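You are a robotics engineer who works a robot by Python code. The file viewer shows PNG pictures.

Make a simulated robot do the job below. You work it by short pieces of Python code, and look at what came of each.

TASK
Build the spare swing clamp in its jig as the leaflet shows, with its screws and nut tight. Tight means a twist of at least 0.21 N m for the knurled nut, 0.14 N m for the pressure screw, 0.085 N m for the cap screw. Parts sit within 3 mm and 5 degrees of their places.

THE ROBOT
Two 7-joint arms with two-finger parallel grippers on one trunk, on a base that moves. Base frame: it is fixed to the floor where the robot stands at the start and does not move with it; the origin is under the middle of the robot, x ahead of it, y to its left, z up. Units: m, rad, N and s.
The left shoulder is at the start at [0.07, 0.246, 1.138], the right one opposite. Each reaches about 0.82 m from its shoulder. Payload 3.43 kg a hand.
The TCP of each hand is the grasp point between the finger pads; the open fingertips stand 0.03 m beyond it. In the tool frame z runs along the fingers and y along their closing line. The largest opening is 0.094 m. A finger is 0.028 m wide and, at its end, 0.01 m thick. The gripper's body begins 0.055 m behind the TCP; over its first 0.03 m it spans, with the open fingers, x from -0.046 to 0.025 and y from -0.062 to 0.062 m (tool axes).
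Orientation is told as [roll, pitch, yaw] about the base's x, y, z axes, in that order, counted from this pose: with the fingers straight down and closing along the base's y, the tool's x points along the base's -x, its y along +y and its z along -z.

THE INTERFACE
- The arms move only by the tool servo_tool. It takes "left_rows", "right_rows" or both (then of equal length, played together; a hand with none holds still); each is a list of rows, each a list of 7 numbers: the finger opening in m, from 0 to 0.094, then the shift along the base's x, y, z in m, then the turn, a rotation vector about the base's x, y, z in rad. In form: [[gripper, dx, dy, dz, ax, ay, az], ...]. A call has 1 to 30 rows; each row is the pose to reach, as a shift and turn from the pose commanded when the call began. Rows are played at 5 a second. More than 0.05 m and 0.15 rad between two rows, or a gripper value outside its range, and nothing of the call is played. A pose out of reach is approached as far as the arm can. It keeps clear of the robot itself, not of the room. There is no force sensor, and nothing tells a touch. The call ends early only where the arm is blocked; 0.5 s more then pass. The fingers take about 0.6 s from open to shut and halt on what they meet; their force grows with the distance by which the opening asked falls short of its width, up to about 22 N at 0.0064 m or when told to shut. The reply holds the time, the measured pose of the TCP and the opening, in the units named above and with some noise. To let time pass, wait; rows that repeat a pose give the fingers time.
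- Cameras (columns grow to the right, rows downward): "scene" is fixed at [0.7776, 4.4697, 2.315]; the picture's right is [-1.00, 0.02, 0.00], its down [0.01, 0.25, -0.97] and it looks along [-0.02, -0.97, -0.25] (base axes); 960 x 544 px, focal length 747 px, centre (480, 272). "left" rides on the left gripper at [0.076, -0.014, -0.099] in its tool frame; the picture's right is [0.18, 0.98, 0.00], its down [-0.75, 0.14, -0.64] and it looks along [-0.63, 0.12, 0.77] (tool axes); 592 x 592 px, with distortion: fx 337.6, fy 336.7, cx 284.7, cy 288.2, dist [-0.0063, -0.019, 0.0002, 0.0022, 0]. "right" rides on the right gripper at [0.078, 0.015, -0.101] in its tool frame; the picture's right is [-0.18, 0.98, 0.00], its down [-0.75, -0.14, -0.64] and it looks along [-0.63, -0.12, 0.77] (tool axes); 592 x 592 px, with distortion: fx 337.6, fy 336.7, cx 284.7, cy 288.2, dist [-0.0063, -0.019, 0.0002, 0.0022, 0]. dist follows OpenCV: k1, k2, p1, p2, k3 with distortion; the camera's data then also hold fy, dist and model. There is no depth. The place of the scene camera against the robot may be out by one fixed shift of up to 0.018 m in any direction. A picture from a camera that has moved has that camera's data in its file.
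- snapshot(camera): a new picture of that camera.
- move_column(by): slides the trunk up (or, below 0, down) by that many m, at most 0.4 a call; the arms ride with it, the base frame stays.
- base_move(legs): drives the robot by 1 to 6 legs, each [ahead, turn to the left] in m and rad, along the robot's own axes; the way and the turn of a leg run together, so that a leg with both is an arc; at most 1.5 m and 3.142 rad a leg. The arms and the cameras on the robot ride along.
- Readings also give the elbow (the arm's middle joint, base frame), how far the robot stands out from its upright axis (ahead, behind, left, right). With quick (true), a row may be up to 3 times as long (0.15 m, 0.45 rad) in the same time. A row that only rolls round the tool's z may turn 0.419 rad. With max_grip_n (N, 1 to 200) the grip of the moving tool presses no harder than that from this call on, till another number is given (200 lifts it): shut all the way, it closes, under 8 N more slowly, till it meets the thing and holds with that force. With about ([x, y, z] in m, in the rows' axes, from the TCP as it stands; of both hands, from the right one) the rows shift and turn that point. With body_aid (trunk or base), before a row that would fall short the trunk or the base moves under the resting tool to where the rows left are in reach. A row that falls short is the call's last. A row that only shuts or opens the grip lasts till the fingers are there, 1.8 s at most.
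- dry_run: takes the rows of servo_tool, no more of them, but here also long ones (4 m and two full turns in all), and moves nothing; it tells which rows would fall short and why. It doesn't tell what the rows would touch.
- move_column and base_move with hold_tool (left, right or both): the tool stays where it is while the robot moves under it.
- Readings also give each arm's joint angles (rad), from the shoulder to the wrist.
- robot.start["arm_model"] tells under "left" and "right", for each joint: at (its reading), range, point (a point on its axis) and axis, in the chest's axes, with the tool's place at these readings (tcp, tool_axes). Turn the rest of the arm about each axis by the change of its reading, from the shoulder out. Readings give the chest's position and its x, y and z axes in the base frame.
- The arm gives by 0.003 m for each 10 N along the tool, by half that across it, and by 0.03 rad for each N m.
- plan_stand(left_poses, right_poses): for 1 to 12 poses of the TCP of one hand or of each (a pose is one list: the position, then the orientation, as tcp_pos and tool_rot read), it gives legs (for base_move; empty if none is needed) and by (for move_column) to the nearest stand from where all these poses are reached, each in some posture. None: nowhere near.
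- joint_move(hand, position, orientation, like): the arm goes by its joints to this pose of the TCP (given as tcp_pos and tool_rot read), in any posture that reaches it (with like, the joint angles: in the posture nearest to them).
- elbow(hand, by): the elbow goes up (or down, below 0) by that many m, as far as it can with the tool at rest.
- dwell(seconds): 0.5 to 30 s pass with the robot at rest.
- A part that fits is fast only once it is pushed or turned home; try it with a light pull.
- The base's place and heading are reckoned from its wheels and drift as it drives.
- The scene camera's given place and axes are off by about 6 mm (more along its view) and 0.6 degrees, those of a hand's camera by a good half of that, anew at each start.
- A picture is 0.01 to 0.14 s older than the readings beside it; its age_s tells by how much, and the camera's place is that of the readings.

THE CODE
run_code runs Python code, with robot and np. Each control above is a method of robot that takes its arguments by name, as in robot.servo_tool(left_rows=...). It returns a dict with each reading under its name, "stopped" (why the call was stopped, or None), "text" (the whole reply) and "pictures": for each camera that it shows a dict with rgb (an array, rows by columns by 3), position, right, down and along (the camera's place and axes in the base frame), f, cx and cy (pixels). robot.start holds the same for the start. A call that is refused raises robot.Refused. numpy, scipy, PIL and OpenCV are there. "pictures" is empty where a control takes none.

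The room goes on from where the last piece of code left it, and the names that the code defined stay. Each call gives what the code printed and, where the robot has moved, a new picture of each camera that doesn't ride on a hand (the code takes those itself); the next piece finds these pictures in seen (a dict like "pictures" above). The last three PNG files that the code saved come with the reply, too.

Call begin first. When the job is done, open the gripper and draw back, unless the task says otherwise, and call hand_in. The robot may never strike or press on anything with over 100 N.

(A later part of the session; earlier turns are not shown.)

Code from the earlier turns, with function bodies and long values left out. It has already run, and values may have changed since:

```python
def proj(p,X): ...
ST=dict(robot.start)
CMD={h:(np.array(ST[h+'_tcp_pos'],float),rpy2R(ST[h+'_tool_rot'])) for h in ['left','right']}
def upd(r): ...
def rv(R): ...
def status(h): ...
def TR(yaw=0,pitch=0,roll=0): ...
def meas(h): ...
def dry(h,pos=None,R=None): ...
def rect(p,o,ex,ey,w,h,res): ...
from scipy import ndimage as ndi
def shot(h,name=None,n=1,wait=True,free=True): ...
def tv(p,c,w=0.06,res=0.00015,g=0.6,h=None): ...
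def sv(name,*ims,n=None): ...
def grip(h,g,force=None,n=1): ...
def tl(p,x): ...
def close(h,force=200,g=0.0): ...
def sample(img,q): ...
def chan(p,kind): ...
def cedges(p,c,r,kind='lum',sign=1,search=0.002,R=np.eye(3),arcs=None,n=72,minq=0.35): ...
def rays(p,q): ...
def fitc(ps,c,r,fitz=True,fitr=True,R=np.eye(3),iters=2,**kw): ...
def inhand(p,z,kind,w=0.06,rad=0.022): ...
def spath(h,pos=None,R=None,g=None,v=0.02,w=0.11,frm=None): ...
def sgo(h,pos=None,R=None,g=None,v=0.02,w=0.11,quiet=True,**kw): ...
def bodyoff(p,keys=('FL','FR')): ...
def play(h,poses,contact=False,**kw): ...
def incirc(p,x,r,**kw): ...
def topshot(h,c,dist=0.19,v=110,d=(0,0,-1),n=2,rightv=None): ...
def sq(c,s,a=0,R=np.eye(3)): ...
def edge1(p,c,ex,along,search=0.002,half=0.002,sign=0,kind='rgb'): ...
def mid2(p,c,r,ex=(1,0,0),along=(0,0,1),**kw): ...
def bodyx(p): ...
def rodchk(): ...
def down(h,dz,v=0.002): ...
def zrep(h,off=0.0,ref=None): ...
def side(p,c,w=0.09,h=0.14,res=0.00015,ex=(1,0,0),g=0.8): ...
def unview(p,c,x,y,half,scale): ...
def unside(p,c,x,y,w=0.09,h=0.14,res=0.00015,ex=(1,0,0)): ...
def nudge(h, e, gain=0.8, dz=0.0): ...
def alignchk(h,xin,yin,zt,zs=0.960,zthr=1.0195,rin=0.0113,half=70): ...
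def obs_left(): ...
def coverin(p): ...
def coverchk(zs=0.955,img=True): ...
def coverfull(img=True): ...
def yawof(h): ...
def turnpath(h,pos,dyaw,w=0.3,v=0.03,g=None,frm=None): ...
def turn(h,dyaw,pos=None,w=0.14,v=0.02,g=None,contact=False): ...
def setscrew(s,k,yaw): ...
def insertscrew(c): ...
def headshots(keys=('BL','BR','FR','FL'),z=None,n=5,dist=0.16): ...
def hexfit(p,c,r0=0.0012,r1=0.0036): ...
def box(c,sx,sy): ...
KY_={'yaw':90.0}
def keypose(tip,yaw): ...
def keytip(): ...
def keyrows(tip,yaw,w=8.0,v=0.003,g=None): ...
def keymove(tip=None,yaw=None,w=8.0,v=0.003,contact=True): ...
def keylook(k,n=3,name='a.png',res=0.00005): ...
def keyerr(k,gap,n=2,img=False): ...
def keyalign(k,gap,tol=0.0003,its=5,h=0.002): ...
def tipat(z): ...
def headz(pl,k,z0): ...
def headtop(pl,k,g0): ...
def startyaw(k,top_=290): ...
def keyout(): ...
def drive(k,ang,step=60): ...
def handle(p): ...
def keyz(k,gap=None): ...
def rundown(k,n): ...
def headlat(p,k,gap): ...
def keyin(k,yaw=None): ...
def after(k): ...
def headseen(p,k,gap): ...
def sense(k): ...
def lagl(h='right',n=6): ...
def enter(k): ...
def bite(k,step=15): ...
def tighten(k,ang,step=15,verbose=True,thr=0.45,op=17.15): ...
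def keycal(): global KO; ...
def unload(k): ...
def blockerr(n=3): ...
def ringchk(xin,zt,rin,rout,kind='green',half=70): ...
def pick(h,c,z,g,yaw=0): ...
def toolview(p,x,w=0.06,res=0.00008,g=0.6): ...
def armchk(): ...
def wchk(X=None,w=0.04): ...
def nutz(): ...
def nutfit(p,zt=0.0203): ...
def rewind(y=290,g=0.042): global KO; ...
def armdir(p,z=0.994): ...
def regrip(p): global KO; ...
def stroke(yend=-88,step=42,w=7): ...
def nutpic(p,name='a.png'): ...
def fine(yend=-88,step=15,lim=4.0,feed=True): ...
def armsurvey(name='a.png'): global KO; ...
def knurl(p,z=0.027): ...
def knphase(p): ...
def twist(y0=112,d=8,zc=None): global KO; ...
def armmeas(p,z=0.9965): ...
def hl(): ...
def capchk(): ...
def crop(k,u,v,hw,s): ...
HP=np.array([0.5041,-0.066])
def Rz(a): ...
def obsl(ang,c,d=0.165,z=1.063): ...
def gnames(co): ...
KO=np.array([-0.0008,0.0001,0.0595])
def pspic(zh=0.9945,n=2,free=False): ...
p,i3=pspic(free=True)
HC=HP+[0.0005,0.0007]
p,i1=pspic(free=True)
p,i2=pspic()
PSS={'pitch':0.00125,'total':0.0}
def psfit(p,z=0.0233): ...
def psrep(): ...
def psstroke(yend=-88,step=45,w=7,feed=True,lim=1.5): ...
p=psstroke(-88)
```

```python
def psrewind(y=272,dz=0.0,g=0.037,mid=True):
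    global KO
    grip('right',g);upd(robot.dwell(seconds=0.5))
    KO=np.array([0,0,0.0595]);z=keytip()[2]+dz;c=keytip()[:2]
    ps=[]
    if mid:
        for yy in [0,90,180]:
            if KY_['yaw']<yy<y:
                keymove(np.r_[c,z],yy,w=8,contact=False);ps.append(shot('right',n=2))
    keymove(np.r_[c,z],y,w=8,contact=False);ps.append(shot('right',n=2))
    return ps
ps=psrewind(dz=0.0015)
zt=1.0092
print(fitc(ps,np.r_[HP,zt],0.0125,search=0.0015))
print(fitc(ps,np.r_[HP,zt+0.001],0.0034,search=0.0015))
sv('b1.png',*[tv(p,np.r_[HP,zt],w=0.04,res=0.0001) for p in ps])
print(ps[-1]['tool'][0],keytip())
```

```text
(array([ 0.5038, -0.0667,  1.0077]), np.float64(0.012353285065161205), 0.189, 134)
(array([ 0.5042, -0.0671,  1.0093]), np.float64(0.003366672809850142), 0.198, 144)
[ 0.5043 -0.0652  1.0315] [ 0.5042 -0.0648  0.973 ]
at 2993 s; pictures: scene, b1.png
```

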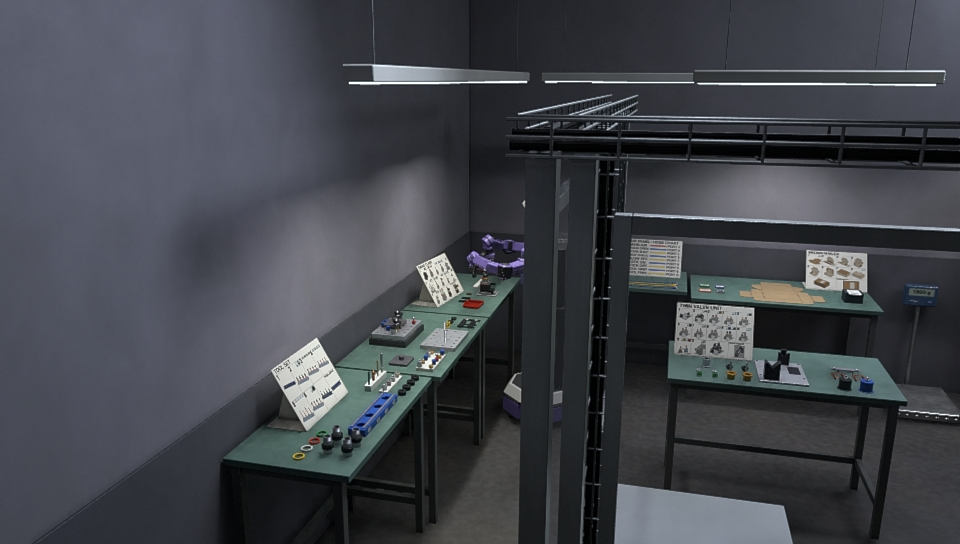

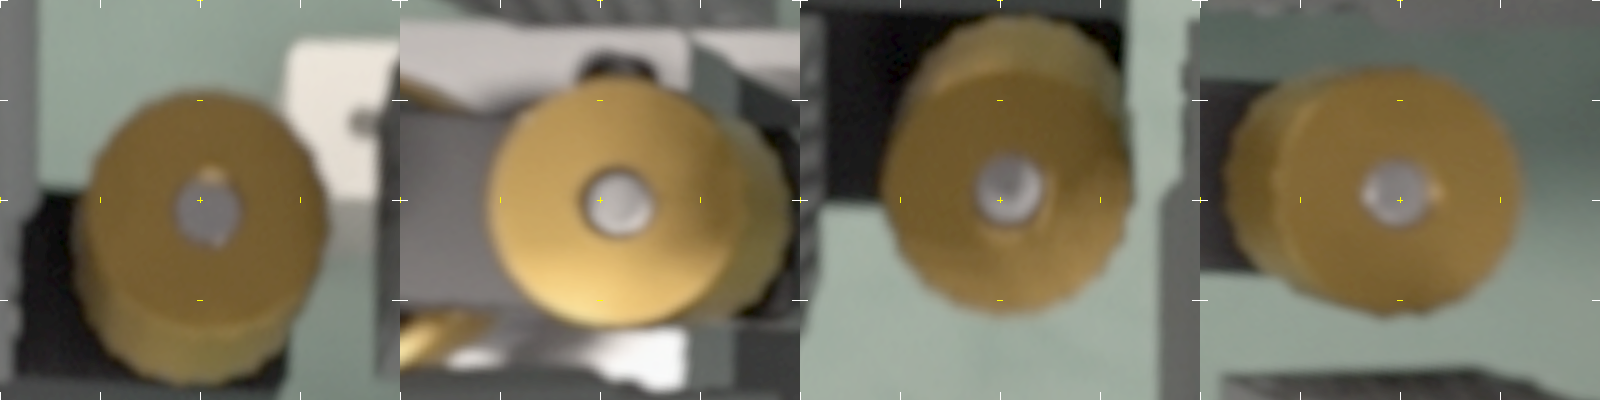

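```python
def psgrip(c,zt):
    global KO
    KO=np.array([0,0,0.0595])
    keymove(np.r_[c,zt+0.0238-0.0595+0.0015],v=0.002,contact=False)
    keymove(np.r_[c,zt+0.0238-0.0595],v=0.002,contact=False)
    p=shot('right',n=2);e=p['tool'][0]-np.r_[c,zt+0.0238];print('hand err',(e*1000).round(1))
    close('right');p=shot('right',n=2,free=False)
    x=p['tool'][1].T@(np.r_[c,zt]-p['tool'][0]);print('axis in hand',(x*1000).round(1),ST['right_opening'])
    KO=np.array([np.clip(x[0],-0.001,0.001),0,0.0595]);keymove(np.r_[c+np.array([0.0004,0.0005]),keytip()[2]-0.0003],v=0.001)
    return p
PA=np.array([0.5041,-0.0668])
psgrip(PA,1.0080)
p=psstroke(-88)
ps=psrewind(dz=0.0005)
zt=1.0066
print(fitc(ps,np.r_[PA,zt],0.0125,search=0.0015))
print(fitc(ps,np.r_[PA,zt+0.0015],0.0034,search=0.0015))
sv('b1.png',*[tv(p,np.r_[PA,zt],w=0.04,res=0.0001) for p in ps])
```

```text
hand err [-0.7 -0.7 -0.2]
axis in hand [ 0.6  0.9 23.8] 0.0246
403 yaw 227 z -3.1 cmd -2.4 xy [-0.8 -1.3] open 24.6 lag 0.26 dome [0.7 0.2 3.9]
448 yaw 182 z -3.6 cmd -2.5 xy [-0.7 -1.1] open 24.7 lag 0.27 dome [0.9 0.2 4.3]
493 yaw 137 z -3.4 cmd -2.7 xy [-1.  -0.9] open 24.6 lag 0.18 dome [0.7 0.2 4.1]
538 yaw 92 z -4.3 cmd -2.8 xy [ 0.2 -1.6] open 24.6 lag 0.03 dome [0.3 0.2 4. ]
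583 yaw 47 z -3.0 cmd -3.0 xy [ 0.5 -0.6] open 24.6 lag 0.34 dome [-0.3 -2.2  1.9]
628 yaw 2 z -3.3 cmd -3.1 xy [ 0.7 -1.2] open 24.6 lag 0.36 dome [-0.1 -0.4  2.4]
673 yaw -43 z -4.8 cmd -3.3 xy [ 0.3 -1.5] open 24.5 lag 0.27 dome [-0.2  0.2  2.4]
718 yaw -88 z -4.8 cmd -3.4 xy [-0.2 -1.2] open 24.5 lag 0.07 dome [-0.2  0.6  2.4]
(array([ 0.5035, -0.0671,  1.006 ]), np.float64(0.013054807203828855), 0.232, 127)
(array([ 0.5037, -0.0676,  1.0091]), np.float64(0.003136998919965205), 0.264, 138)
at 3032 s; pictures: scene, b1.png
```

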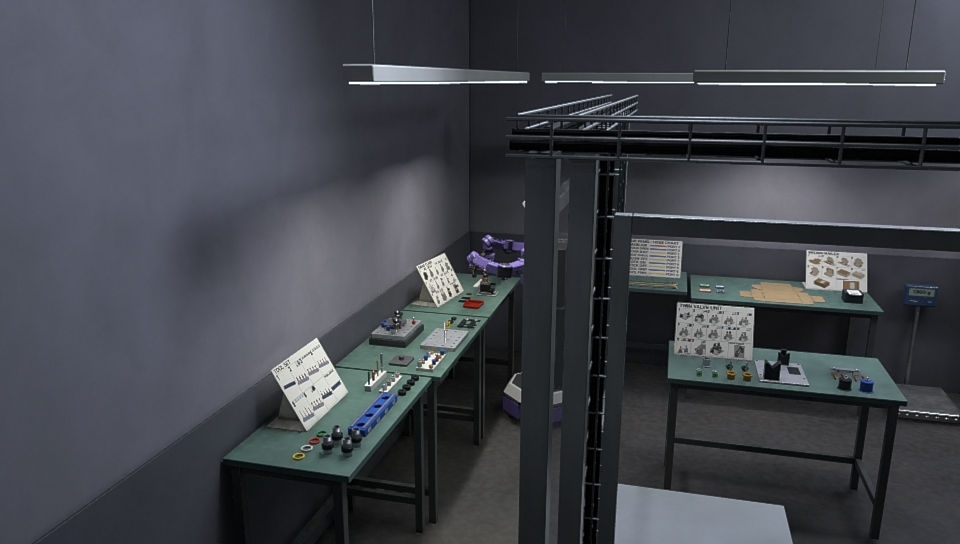

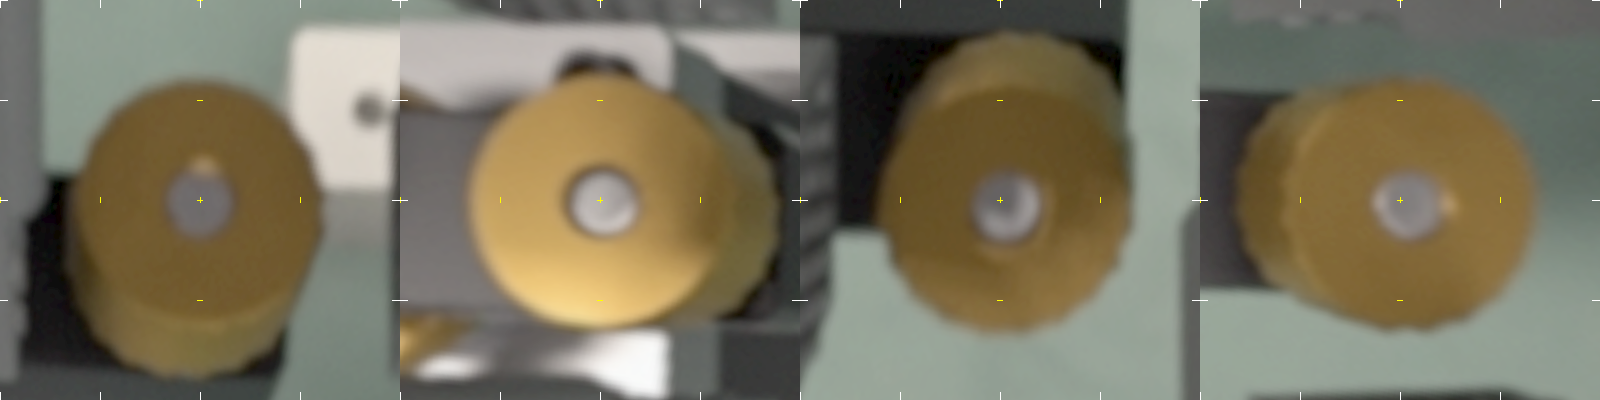

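```python
def psstroke(yend=-88,step=45,w=7,feed=True,lim=1.5):
    out=[]
    while KY_['yaw']>yend+1e-6:
        d=min(step,KY_['yaw']-yend);keymove(keytip()-[0,0,PSS['pitch']*d/360*feed],KY_['yaw']-d,w=w);PSS['total']+=d
        p,l0=psrep();out.append(p)
        if l0>lim: print('lag!');break
    return out
PA=np.array([0.5039,-0.0671])
p0=psgrip(PA,1.0072)
out=[p0]+psstroke(-88,step=40)
sv('b1.png',*[toolview(p,(0.002,0,0.0238),w=0.036,res=0.0001) for p in out],n=5)
```

```text
hand err [-1.1 -0.5 -1.4]
axis in hand [ 0.2  1.2 22.5] 0.0246
758 yaw 232 z -4.4 cmd -3.1 xy [-1.8 -1.3] open 24.6 lag 0.13 dome [0.9 0.3 3.9]
798 yaw 192 z -4.5 cmd -3.3 xy [-1.4 -1.4] open 24.6 lag 0.18 dome [0.8 0.3 4. ]
838 yaw 152 z -4.9 cmd -3.4 xy [ 0.2 -0.7] open 24.6 lag 0.08 dome [ 1.4 -0.   4.3]
878 yaw 112 z -4.7 cmd -3.6 xy [ 0.1 -0.2] open 24.6 lag 0.26 dome [0.9 0.3 3.9]
918 yaw 72 z -5.0 cmd -3.7 xy [-0.4 -0.4] open 24.6 lag -0.02 dome [ 0.  -0.5  3.2]
958 yaw 32 z -5.2 cmd -3.8 xy [ 0.6 -1. ] open 24.6 lag -0.01 dome [0.9 0.3 4.4]
998 yaw -8 z -4.8 cmd -4.0 xy [ 0.2 -1.3] open 24.6 lag 0.05 dome [ 0.2 -1.5  2.8]
1038 yaw -48 z -4.4 cmd -4.1 xy [-0.3 -1.8] open 24.6 lag 0.23 dome [0.4 0.1 2.5]
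1078 yaw -88 z -5.3 cmd -4.2 xy [-0.4 -1.2] open 24.6 lag 0.18 dome [0.5 2.  2.9]
at 3056 s; pictures: scene, b1.png
```

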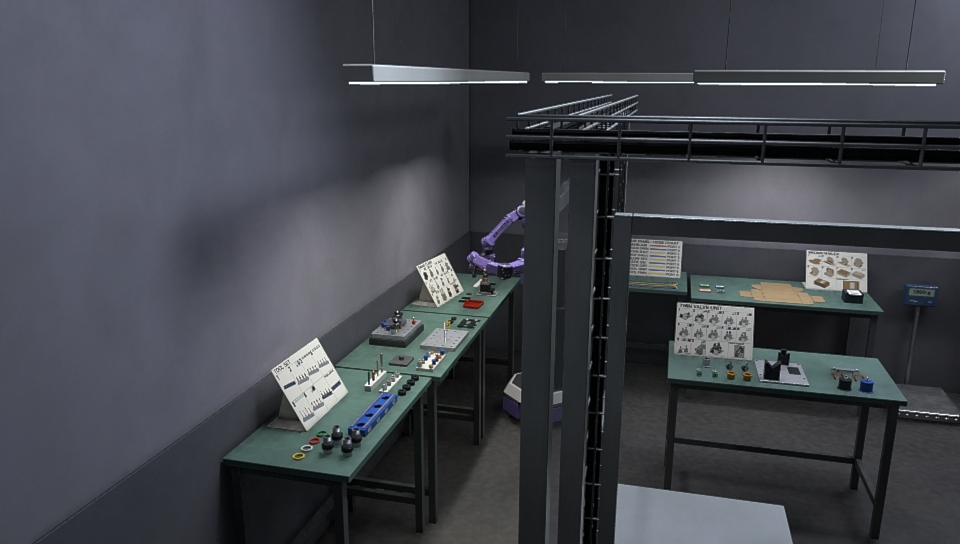

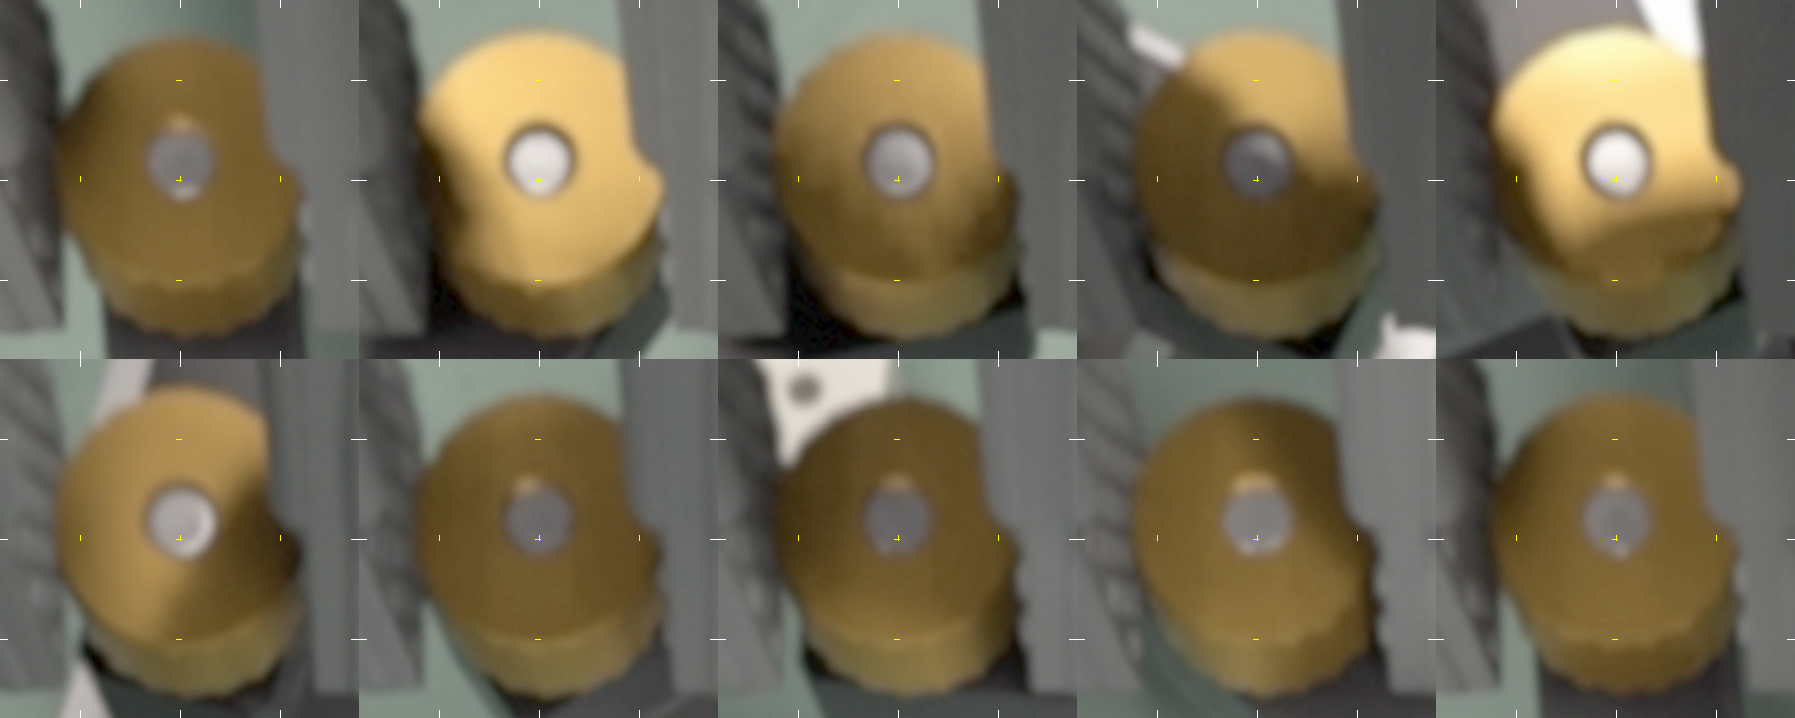

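```python
def domez(ps,c,zt):
    # grey dome centroid in each view, then the best common point
    O=[];D=[]
    for p in ps:
        w=0.016;res=0.0001
        im=rect(p,np.r_[c,zt],np.array([0,-1.,0]),np.array([-1.,0,0]),w,w,res).astype(float)
        s=(im[...,0]-im[...,2])/(im.sum(2)+30)
        thr=0.5*(np.percentile(s,5)+np.percentile(s,70));m=s<thr
        lab,nl=ndi.label(m);k=lab[m.shape[0]//2,m.shape[1]//2]
        if k==0: continue
        yy,xx=np.nonzero(lab==k);n=m.shape[0]
        q=np.r_[c,zt]+np.array([0,-1.,0])*(xx.mean()-(n-1)/2)*res+np.array([-1.,0,0])*(yy.mean()-(n-1)/2)*res
        O.append(p['position']);dd=q-p['position'];D.append(dd/np.linalg.norm(dd))
    A=sum(np.eye(3)-np.outer(d,d) for d in D);b=sum((np.eye(3)-np.outer(d,d))@o for o,d in zip(O,D))
    return np.linalg.solve(A,b).round(4),len(O)
print('prev',domez(ps,PA,1.007))
ps=psrewind(dz=0.0005)
print('now',domez(ps,PA,1.006))
sv('b1.png',*[tv(p,np.r_[PA,1.006],w=0.04,res=0.0001) for p in ps])
```

```text
prev (array([ 0.5036, -0.0673,  1.0069]), 4)
now (array([ 0.5039, -0.0668,  1.0054]), 4)
at 3071 s; pictures: scene, b1.png
```

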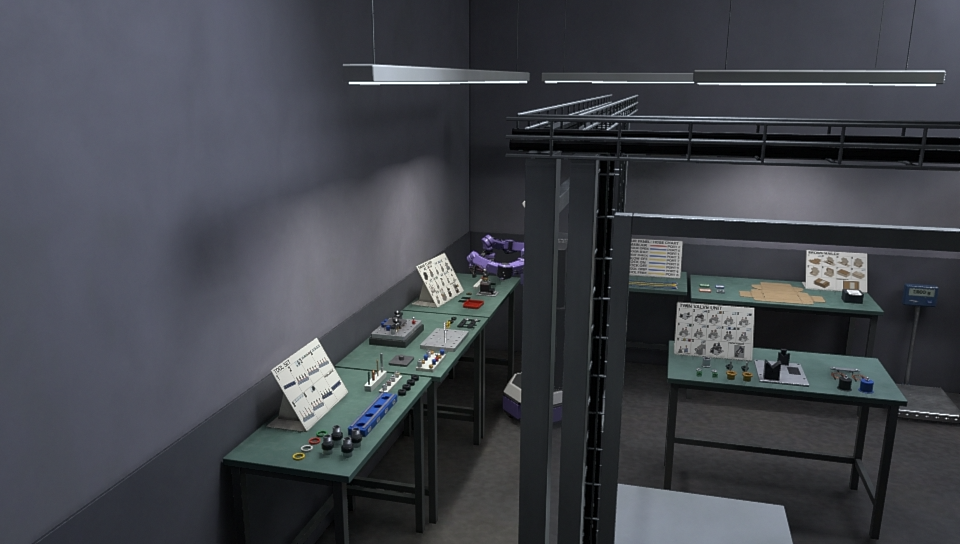

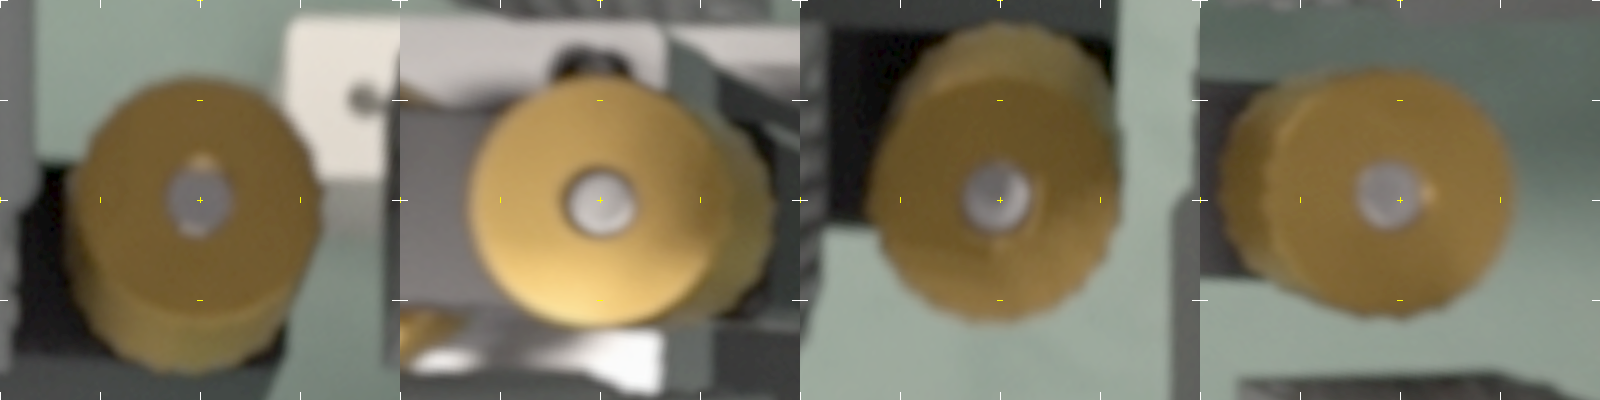

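```python
def psknurl(p,N=None,zb=0.0335,x0=0.0003):
    t,R=p['tool'];th=np.radians(np.arange(-48,60,1.0));rr=np.arange(0.009,0.0165,0.0001)
    X=np.stack([x0+np.outer(np.cos(th),rr),np.outer(np.sin(th),rr),np.full((len(th),len(rr)),zb)],-1).reshape(-1,3)
    W=t+X@R.T
    uv=proj(p,W)
    im=p['rgb'].astype(float);s=(im[...,0]+0.3*im[...,1]-1.3*im[...,2])
    v=ndi.map_coordinates(s,[uv[:,1],uv[:,0]],order=3).reshape(len(th),len(rr))
    hi=v[:,5:15].mean(1,keepdims=True);lo=v[:,-8:].mean(1,keepdims=True)
    e=np.clip((v-lo)/np.maximum(hi-lo,5),0,1)[:,10:].sum(1)*0.1
    e=e-np.polyval(np.polyfit(th,e,4),th);wn=np.hanning(len(th)+8)[4:-4]
    Ns=[N] if N else range(12,30)
    o=[(abs(c)*2/wn.sum(),n,np.degrees(np.angle(c))/n%(360/n)) for n in Ns for c in [(e*wn*np.exp(1j*n*th)).sum()]]
    a,n,ph=max(o);return n,round(float(ph),1),round(float(a),3)
for p in out: print(psknurl(p))
```

```text
(19, 14.1, 0.146)
(19, 14.5, 0.17)
(19, 15.1, 0.146)
(19, 15.0, 0.126)
(18, 15.4, 0.171)
(19, 15.1, 0.139)
(19, 15.9, 0.139)
(19, 15.8, 0.148)
(19, 15.2, 0.166)
(19, 14.4, 0.131)
at 3071 s; pictures: none, as the robot has not moved
```

```python
def psfine(yend=-88,step=25,w=7,feed=True,k0=None):
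    out=[]
    while KY_['yaw']>yend+1e-6:
        d=min(step,KY_['yaw']-yend);keymove(keytip()-[0,0,PSS['pitch']*d/360*feed],KY_['yaw']-d,w=w);PSS['total']+=d
        l0=np.degrees(rv(meas('right')[1]@CMD['right'][1].T)[2])
        p=shot('right',n=2,free=False);tip=tl(p,KO);k=psknurl(p,19);out.append(p)
        print(round(PSS['total']),'yaw',round(KY_['yaw']),'z',round((tip[2]-0.9742)*1000,1),round((keytip()[2]-0.9742)*1000,1),'xy',((tip[:2]-PA)*1000).round(1),'open',round(ST['right_opening']*1000,1),'lag',round(l0,2),round(np.degrees(rv(p['tool'][1]@CMD['right'][1].T)[2]),2),'knurl',k)
        if k0 is not None and abs((k[1]-k0+9.47)%18.95-9.47)>3.0: print('slip?');break
        if l0>1.5: print('lag!');break
    return out
PA=np.array([0.5039,-0.0669])
p0=psgrip(PA,1.0066);k0=psknurl(p0,19);print(k0)
out=[p0]+psfine(-88,k0=k0[1])
sv('b1.png',*[toolview(p,(0.002,0,0.0238),w=0.036,res=0.0001) for p in out[-5:]],n=5)
```

```text
hand err [-1.  -0.4 -0.6]
axis in hand [ 0.4  1.  23.3] 0.0244
(19, 15.4, 0.134)
1103 yaw 247 z -4.6 -3.7 xy [-1.2 -0.2] open 24.4 lag 0.43 0.34 knurl (19, 14.4, 0.118)
1128 yaw 222 z -3.6 -3.8 xy [-0.8  0.9] open 24.4 lag -0.01 -0.05 knurl (19, 14.9, 0.116)
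1153 yaw 197 z -4.6 -3.9 xy [-1.5  0.5] open 24.4 lag -0.11 0.01 knurl (19, 14.4, 0.121)
1178 yaw 172 z -3.9 -3.9 xy [-0. -0.] open 24.4 lag -0.04 0.01 knurl (19, 15.0, 0.148)
1203 yaw 147 z -4.0 -4.0 xy [-0.1  0.3] open 24.4 lag 0.21 0.1 knurl (19, 15.9, 0.152)
1228 yaw 122 z -5.8 -4.1 xy [-0.5 -0.4] open 24.4 lag 0.4 0.47 knurl (19, 15.6, 0.193)
1253 yaw 97 z -4.8 -4.2 xy [0.1 0. ] open 24.4 lag -0.1 0.03 knurl (19, 15.7, 0.157)
1278 yaw 72 z -5.4 -4.3 xy [0.5 0.1] open 24.4 lag 0.21 0.06 knurl (19, 15.6, 0.173)
1303 yaw 47 z -5.5 -4.4 xy [0.6 0.3] open 24.4 lag 0.34 0.39 knurl (19, 15.7, 0.127)
1328 yaw 22 z -5.4 -4.5 xy [1.  0.3] open 24.4 lag 0.02 -0.06 knurl (19, 15.7, 0.137)
1353 yaw -3 z -5.3 -4.6 xy [0.5 0.1] open 24.4 lag -0.02 -0.02 knurl (19, 16.5, 0.151)
1378 yaw -28 z -4.9 -4.6 xy [-0.3 -0.6] open 24.4 lag 0.05 0.04 knurl (19, 16.2, 0.151)
1403 yaw -53 z -6.2 -4.7 xy [ 0.2 -0.6] open 24.4 lag 0.36 0.4 knurl (19, 15.3, 0.135)
1428 yaw -78 z -4.8 -4.8 xy [-2.2 -0.3] open 24.6 lag 0.66 0.59 knurl (19, 13.3, 0.119)
1438 yaw -88 z -4.7 -4.9 xy [-2.3 -1.3] open 24.7 lag 0.58 0.53 knurl (19, 9.8, 0.108)
slip?
at 3102 s; pictures: scene, b1.png
```

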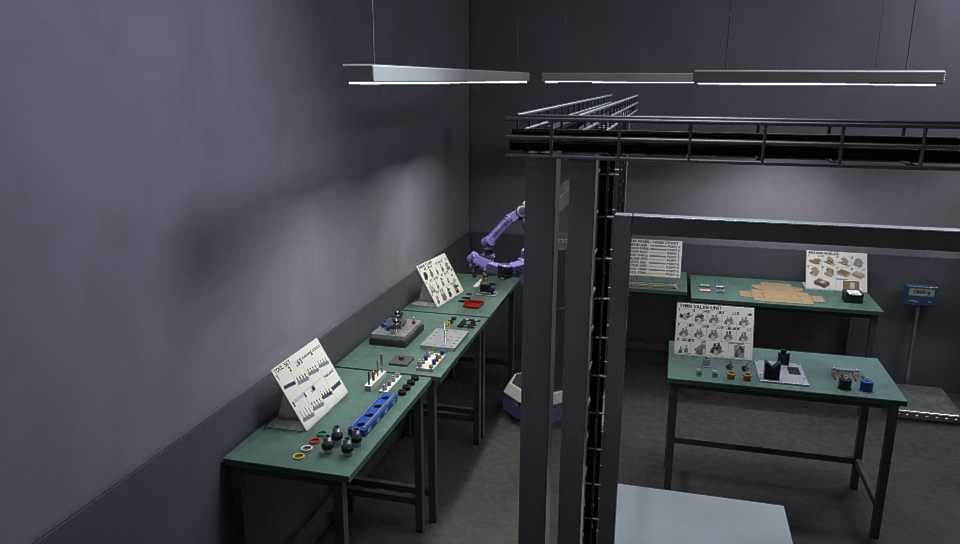

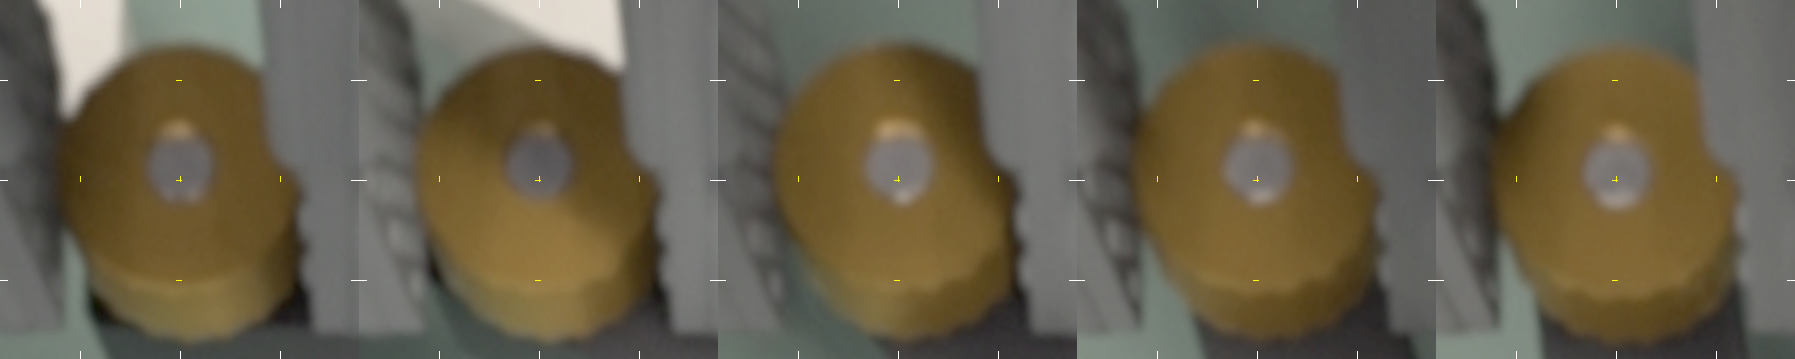

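```python
ps=psrewind(y=182,dz=0.001)
c,nn=domez(ps,PA,1.0045);print(c,nn)
PA=c[:2].copy()
keymove(None,135,contact=False)
p0=psgrip(PA,1.0062);k0=psknurl(p0,19);print(k0)
out=[p0]+psfine(135-36,step=6,w=6,feed=False)
sv('b1.png',*[toolview(p,(0.002,0,0.0238),w=0.036,res=0.0001) for p in out],n=4)
```

```text
[ 0.5025 -0.0669  1.0047] 4
hand err [-0.3 -0.2 -1. ]
axis in hand [-0.1  0.3 22.3] 0.0249
(19, 18.4, 0.149)
1444 yaw 129 z -4.8 -4.0 xy [-0.1 -0.2] open 24.8 lag 0.45 0.38 knurl (19, 12.3, 0.132)
1450 yaw 123 z -4.6 -4.0 xy [ 0.2 -0.5] open 24.6 lag 0.43 0.41 knurl (19, 7.9, 0.162)
1456 yaw 117 z -5.4 -4.0 xy [-0.6 -0.1] open 24.8 lag 0.47 0.45 knurl (19, 0.7, 0.145)
1462 yaw 111 z -4.1 -4.0 xy [ 0.1 -0.4] open 24.8 lag 0.34 0.29 knurl (19, 14.3, 0.181)
1468 yaw 105 z -4.4 -4.0 xy [ 0.3 -1.1] open 24.9 lag 0.15 0.11 knurl (19, 7.3, 0.137)
1474 yaw 99 z -5.1 -4.0 xy [ 0.3 -0.7] open 24.6 lag 0.48 0.5 knurl (19, 1.1, 0.148)
at 3128 s; pictures: scene, b1.png
```

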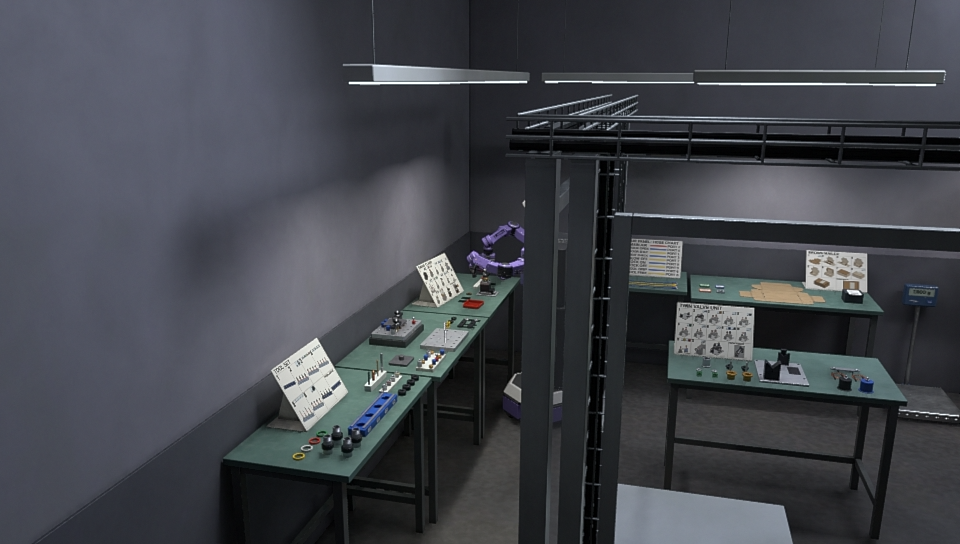

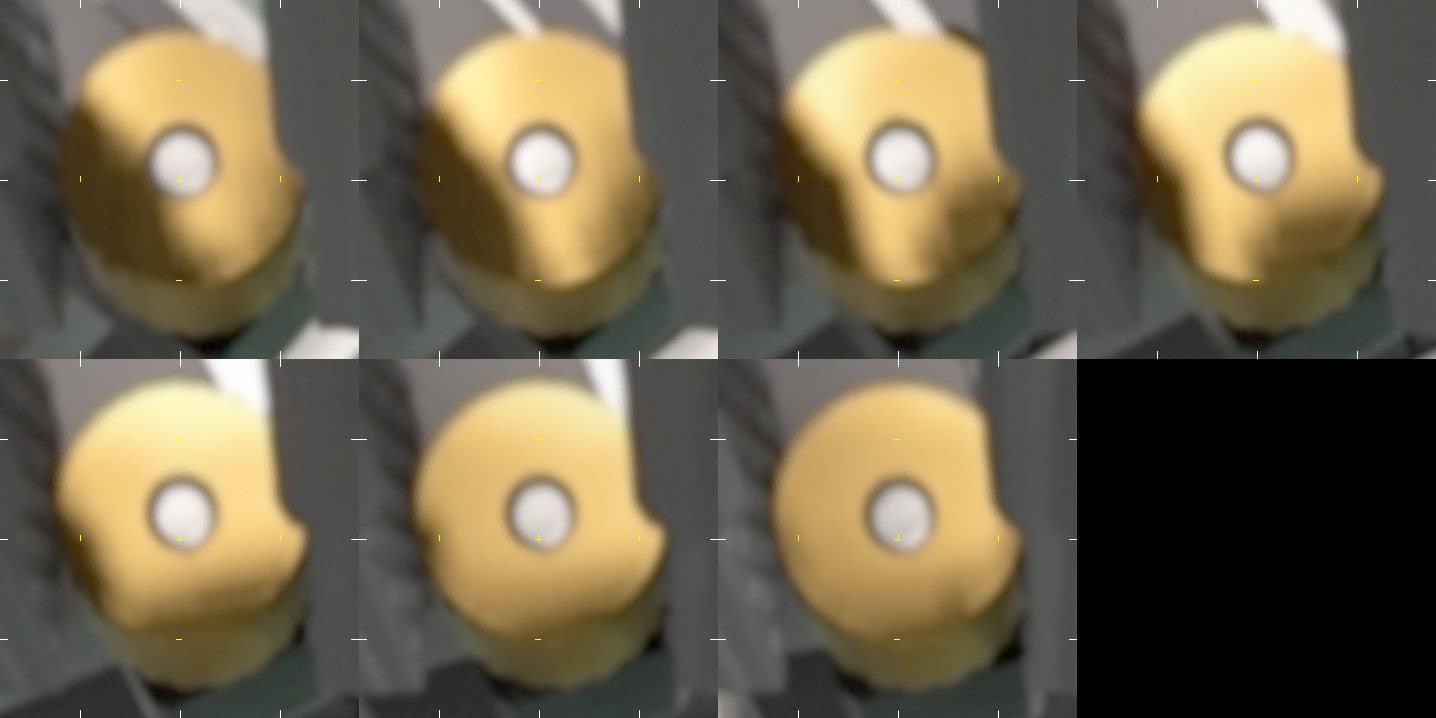

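```python
grip('right',0.04);upd(robot.dwell(seconds=0.5))
KO=np.array([0,0,0.0595])
keymove(keytip()+[0,0,0.03],90,v=0.006,contact=False)
sgo('right',(0.505,-0.06,1.075),TR(90),g=0.094,v=0.01)
p=shot('right','arm1',n=3)
sv('b1.png',tv(p,(0.505,-0.04,0.9945),w=0.11,res=0.00012),tv(p,(0.505,-0.01,0.9495),w=0.11,res=0.00012))
```

```text
at 3132 s; pictures: scene, b1.png
```

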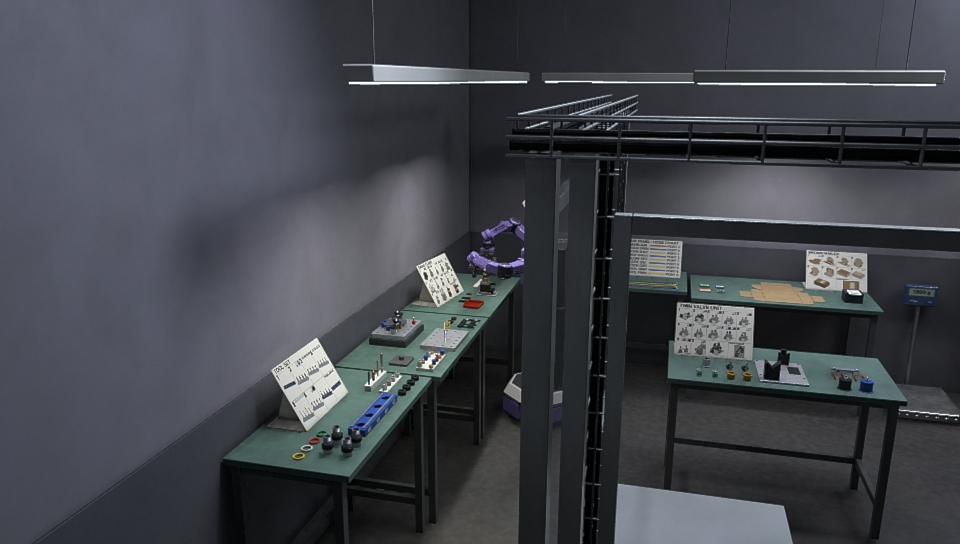

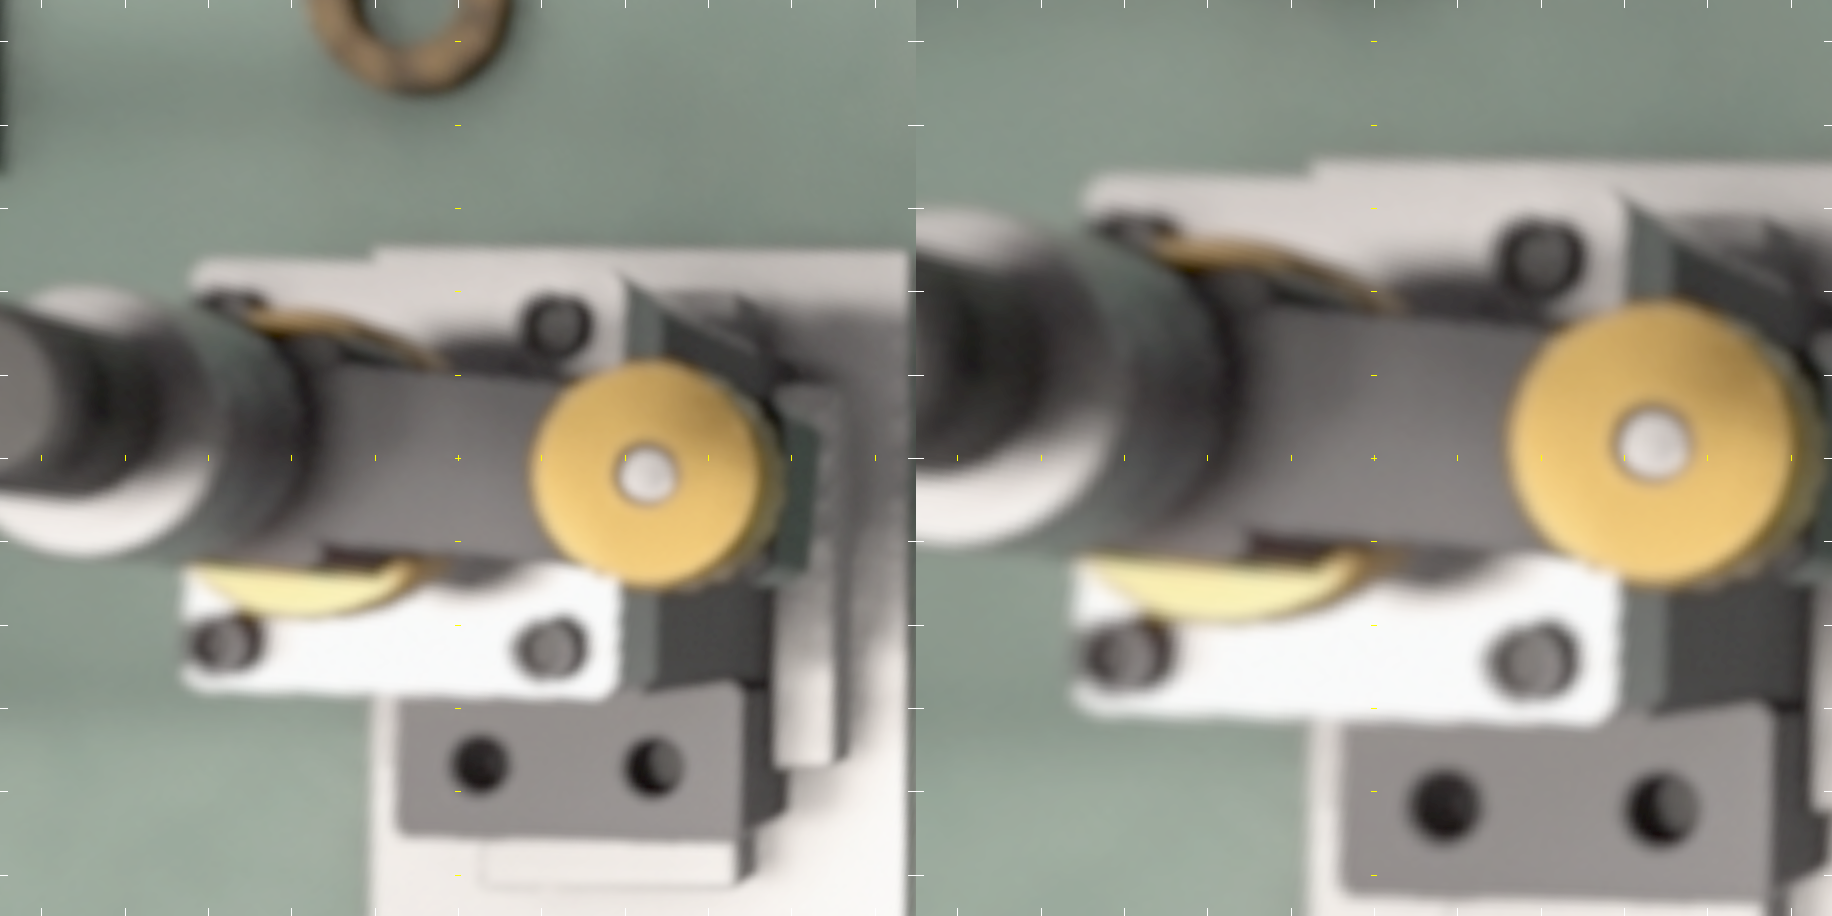

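```python
def armang(p):
    ys=np.arange(-0.030,-0.046,-0.003);o=[]
    for y in ys:
        m,wd=mid2(p,np.array([0.5048,y,0.9945]),0.0107,ex=(1,0,0),along=(0,1,0),search=0.002,half=0.0015);o.append((0.5048+m,wd))
    o=np.array(o);k=np.polyfit(-ys,o[:,0],1)[0]
    return round(np.degrees(np.arctan(k)),1),o[:,0].mean().round(4),o[:,1].mean().round(4)
print(armang(p))
sgo('right',(0.5058,-0.0665,1.045),TR(90),g=0.044,v=0.01)
sgo('right',(0.5058,-0.0665,1.0305),v=0.003)
p=shot('right',n=2);print(p['tool'][0])
close('right',force=6);upd(robot.dwell(seconds=1.0));status('right')
p=shot('right',n=2,free=False);print(p['tool'][0])
grip('right',0.03,force=200);grip('right',0.044)
sgo('right',(0.505,-0.06,1.075),TR(90),v=0.01);grip('right',0.094)
p=shot('right','arm2',n=3);print(armang(p))
sv('b1.png',tv(p,(0.505,-0.04,0.9945),w=0.11,res=0.00012))
```

```text
(np.float64(1.2), np.float64(0.504), np.float64(0.022))
[ 0.506  -0.067   1.0296]
right pos [ 0.5059 -0.0686  1.0302] rpy [-0.1  0.1 90.1] open 0.0255 err mm [ 0.1 -2.1 -0.3] deg [-0.11 -0.06  0.14] q [ 2.04  0.56  1.3   1.98 -0.7  -1.69  0.26] stop None
[ 0.5058 -0.0677  1.0301]
(np.float64(6.1), np.float64(0.5055), np.float64(0.0225))
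at 3144 s; pictures: scene, b1.png
```

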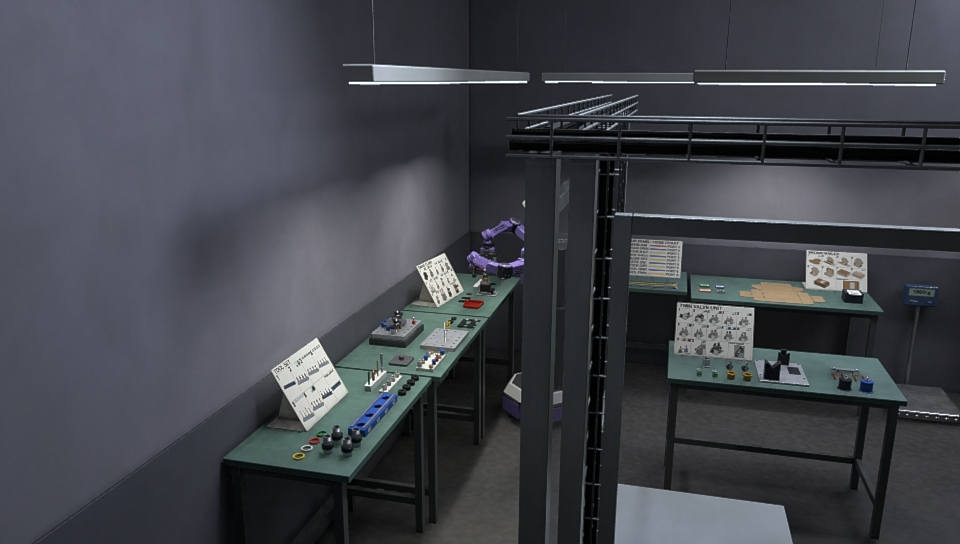

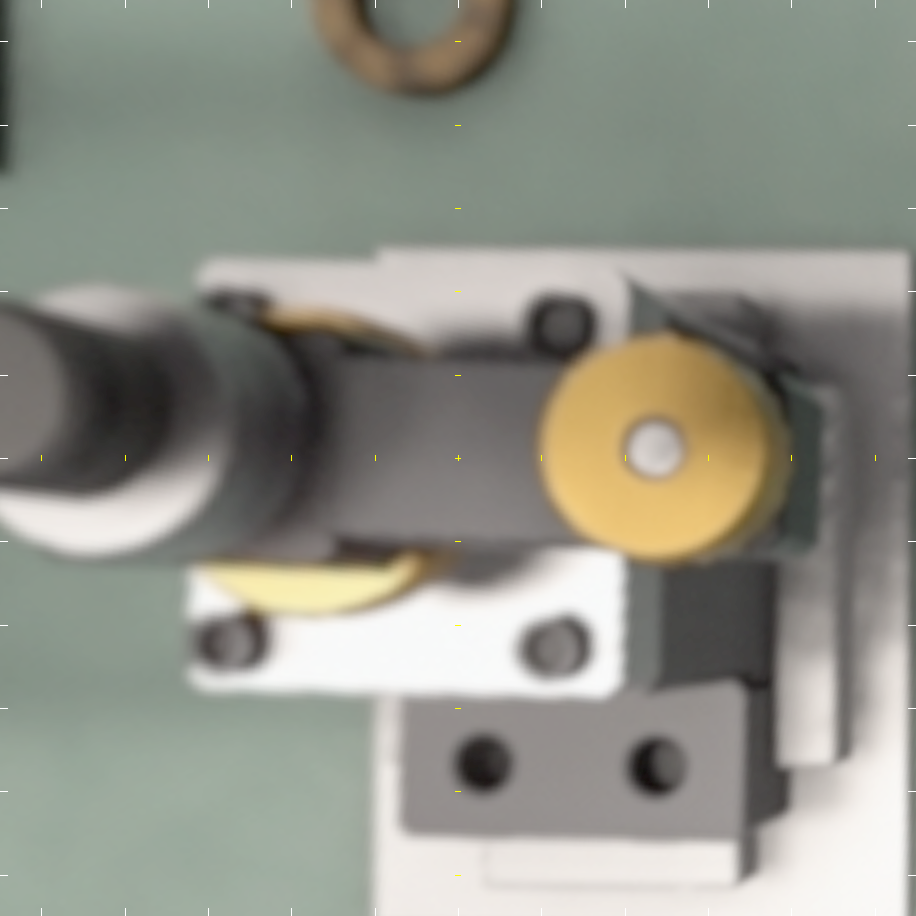

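```python
RP=TR(0,-16)
for q in [(0.445,0.008,0.928),(0.445,-0.024,0.928),(0.43,-0.008,0.99)]:
    print(q,dry('right',np.array(q),RP)[:200])
for q in [(0.603,-0.323,0.915),(0.6025,-0.363,0.915)]:
    print(q,dry('right',np.array(q),TR(90,-16))[:200])
```

```text
(0.445, 0.008, 0.928) every row is in reach
(0.445, -0.024, 0.928) every row is in reach
(0.43, -0.008, 0.99) every row is in reach
(0.603, -0.323, 0.915) every row is in reach
(0.6025, -0.363, 0.915) every row is in reach
at 3144 s; pictures: scene
```

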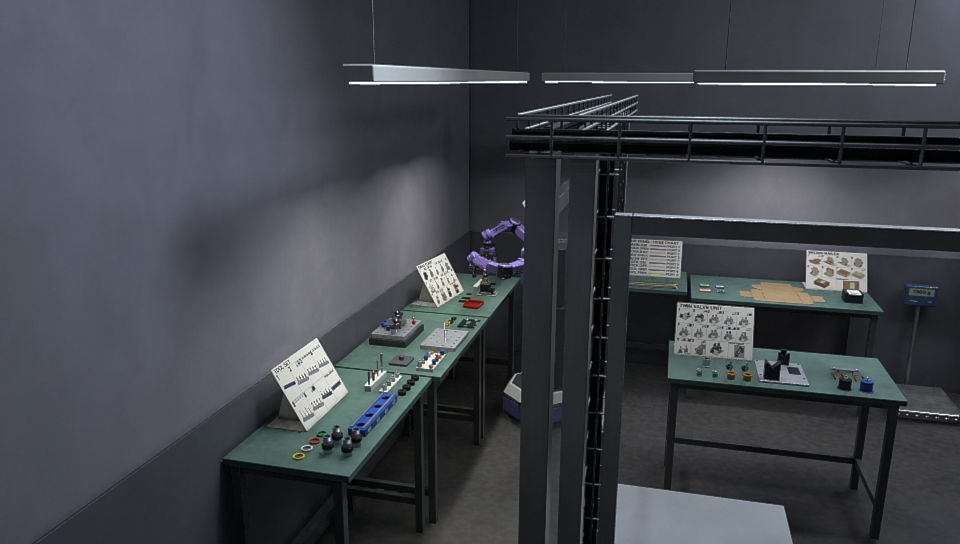

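```python
sgo('right',(0.42,-0.06,1.075),TR(90),g=0.05,v=0.02)
sgo('right',(0.425,-0.04,1.02),TR(90),g=0.03,v=0.015)
r1=shot('right','port90',n=3)
sgo('right',(0.41,-0.02,1.04),TR(90),v=0.015)
turn('right',-90)
sgo('right',(0.425,-0.008,0.99),RP,g=0.06,v=0.015)
r2=shot('right','port0a',n=3)
sgo('right',(0.432,-0.008,0.945),RP,v=0.01)
r3=shot('right','port0b',n=3);status('right')
l3=shot('left','portL',n=3)
sv('b1.png',*[tv(p,(0.458,-0.008,0.893),w=0.075,res=0.00012) for p in (r1,r2,r3)])
sv('b2.png',r3['rgb'],l3['rgb'])
```

```text
right pos [ 0.4322 -0.0096  0.9439] rpy [  0.1 -15.9   0.3] open 0.0605 err mm [ 0.2 -1.6 -1.1] deg [0.05 0.13 0.32] q [ 2.53 -0.    0.9   2.25 -1.07 -0.8   2.06] stop None
at 3157 s; pictures: scene, b1.png, b2.png
```

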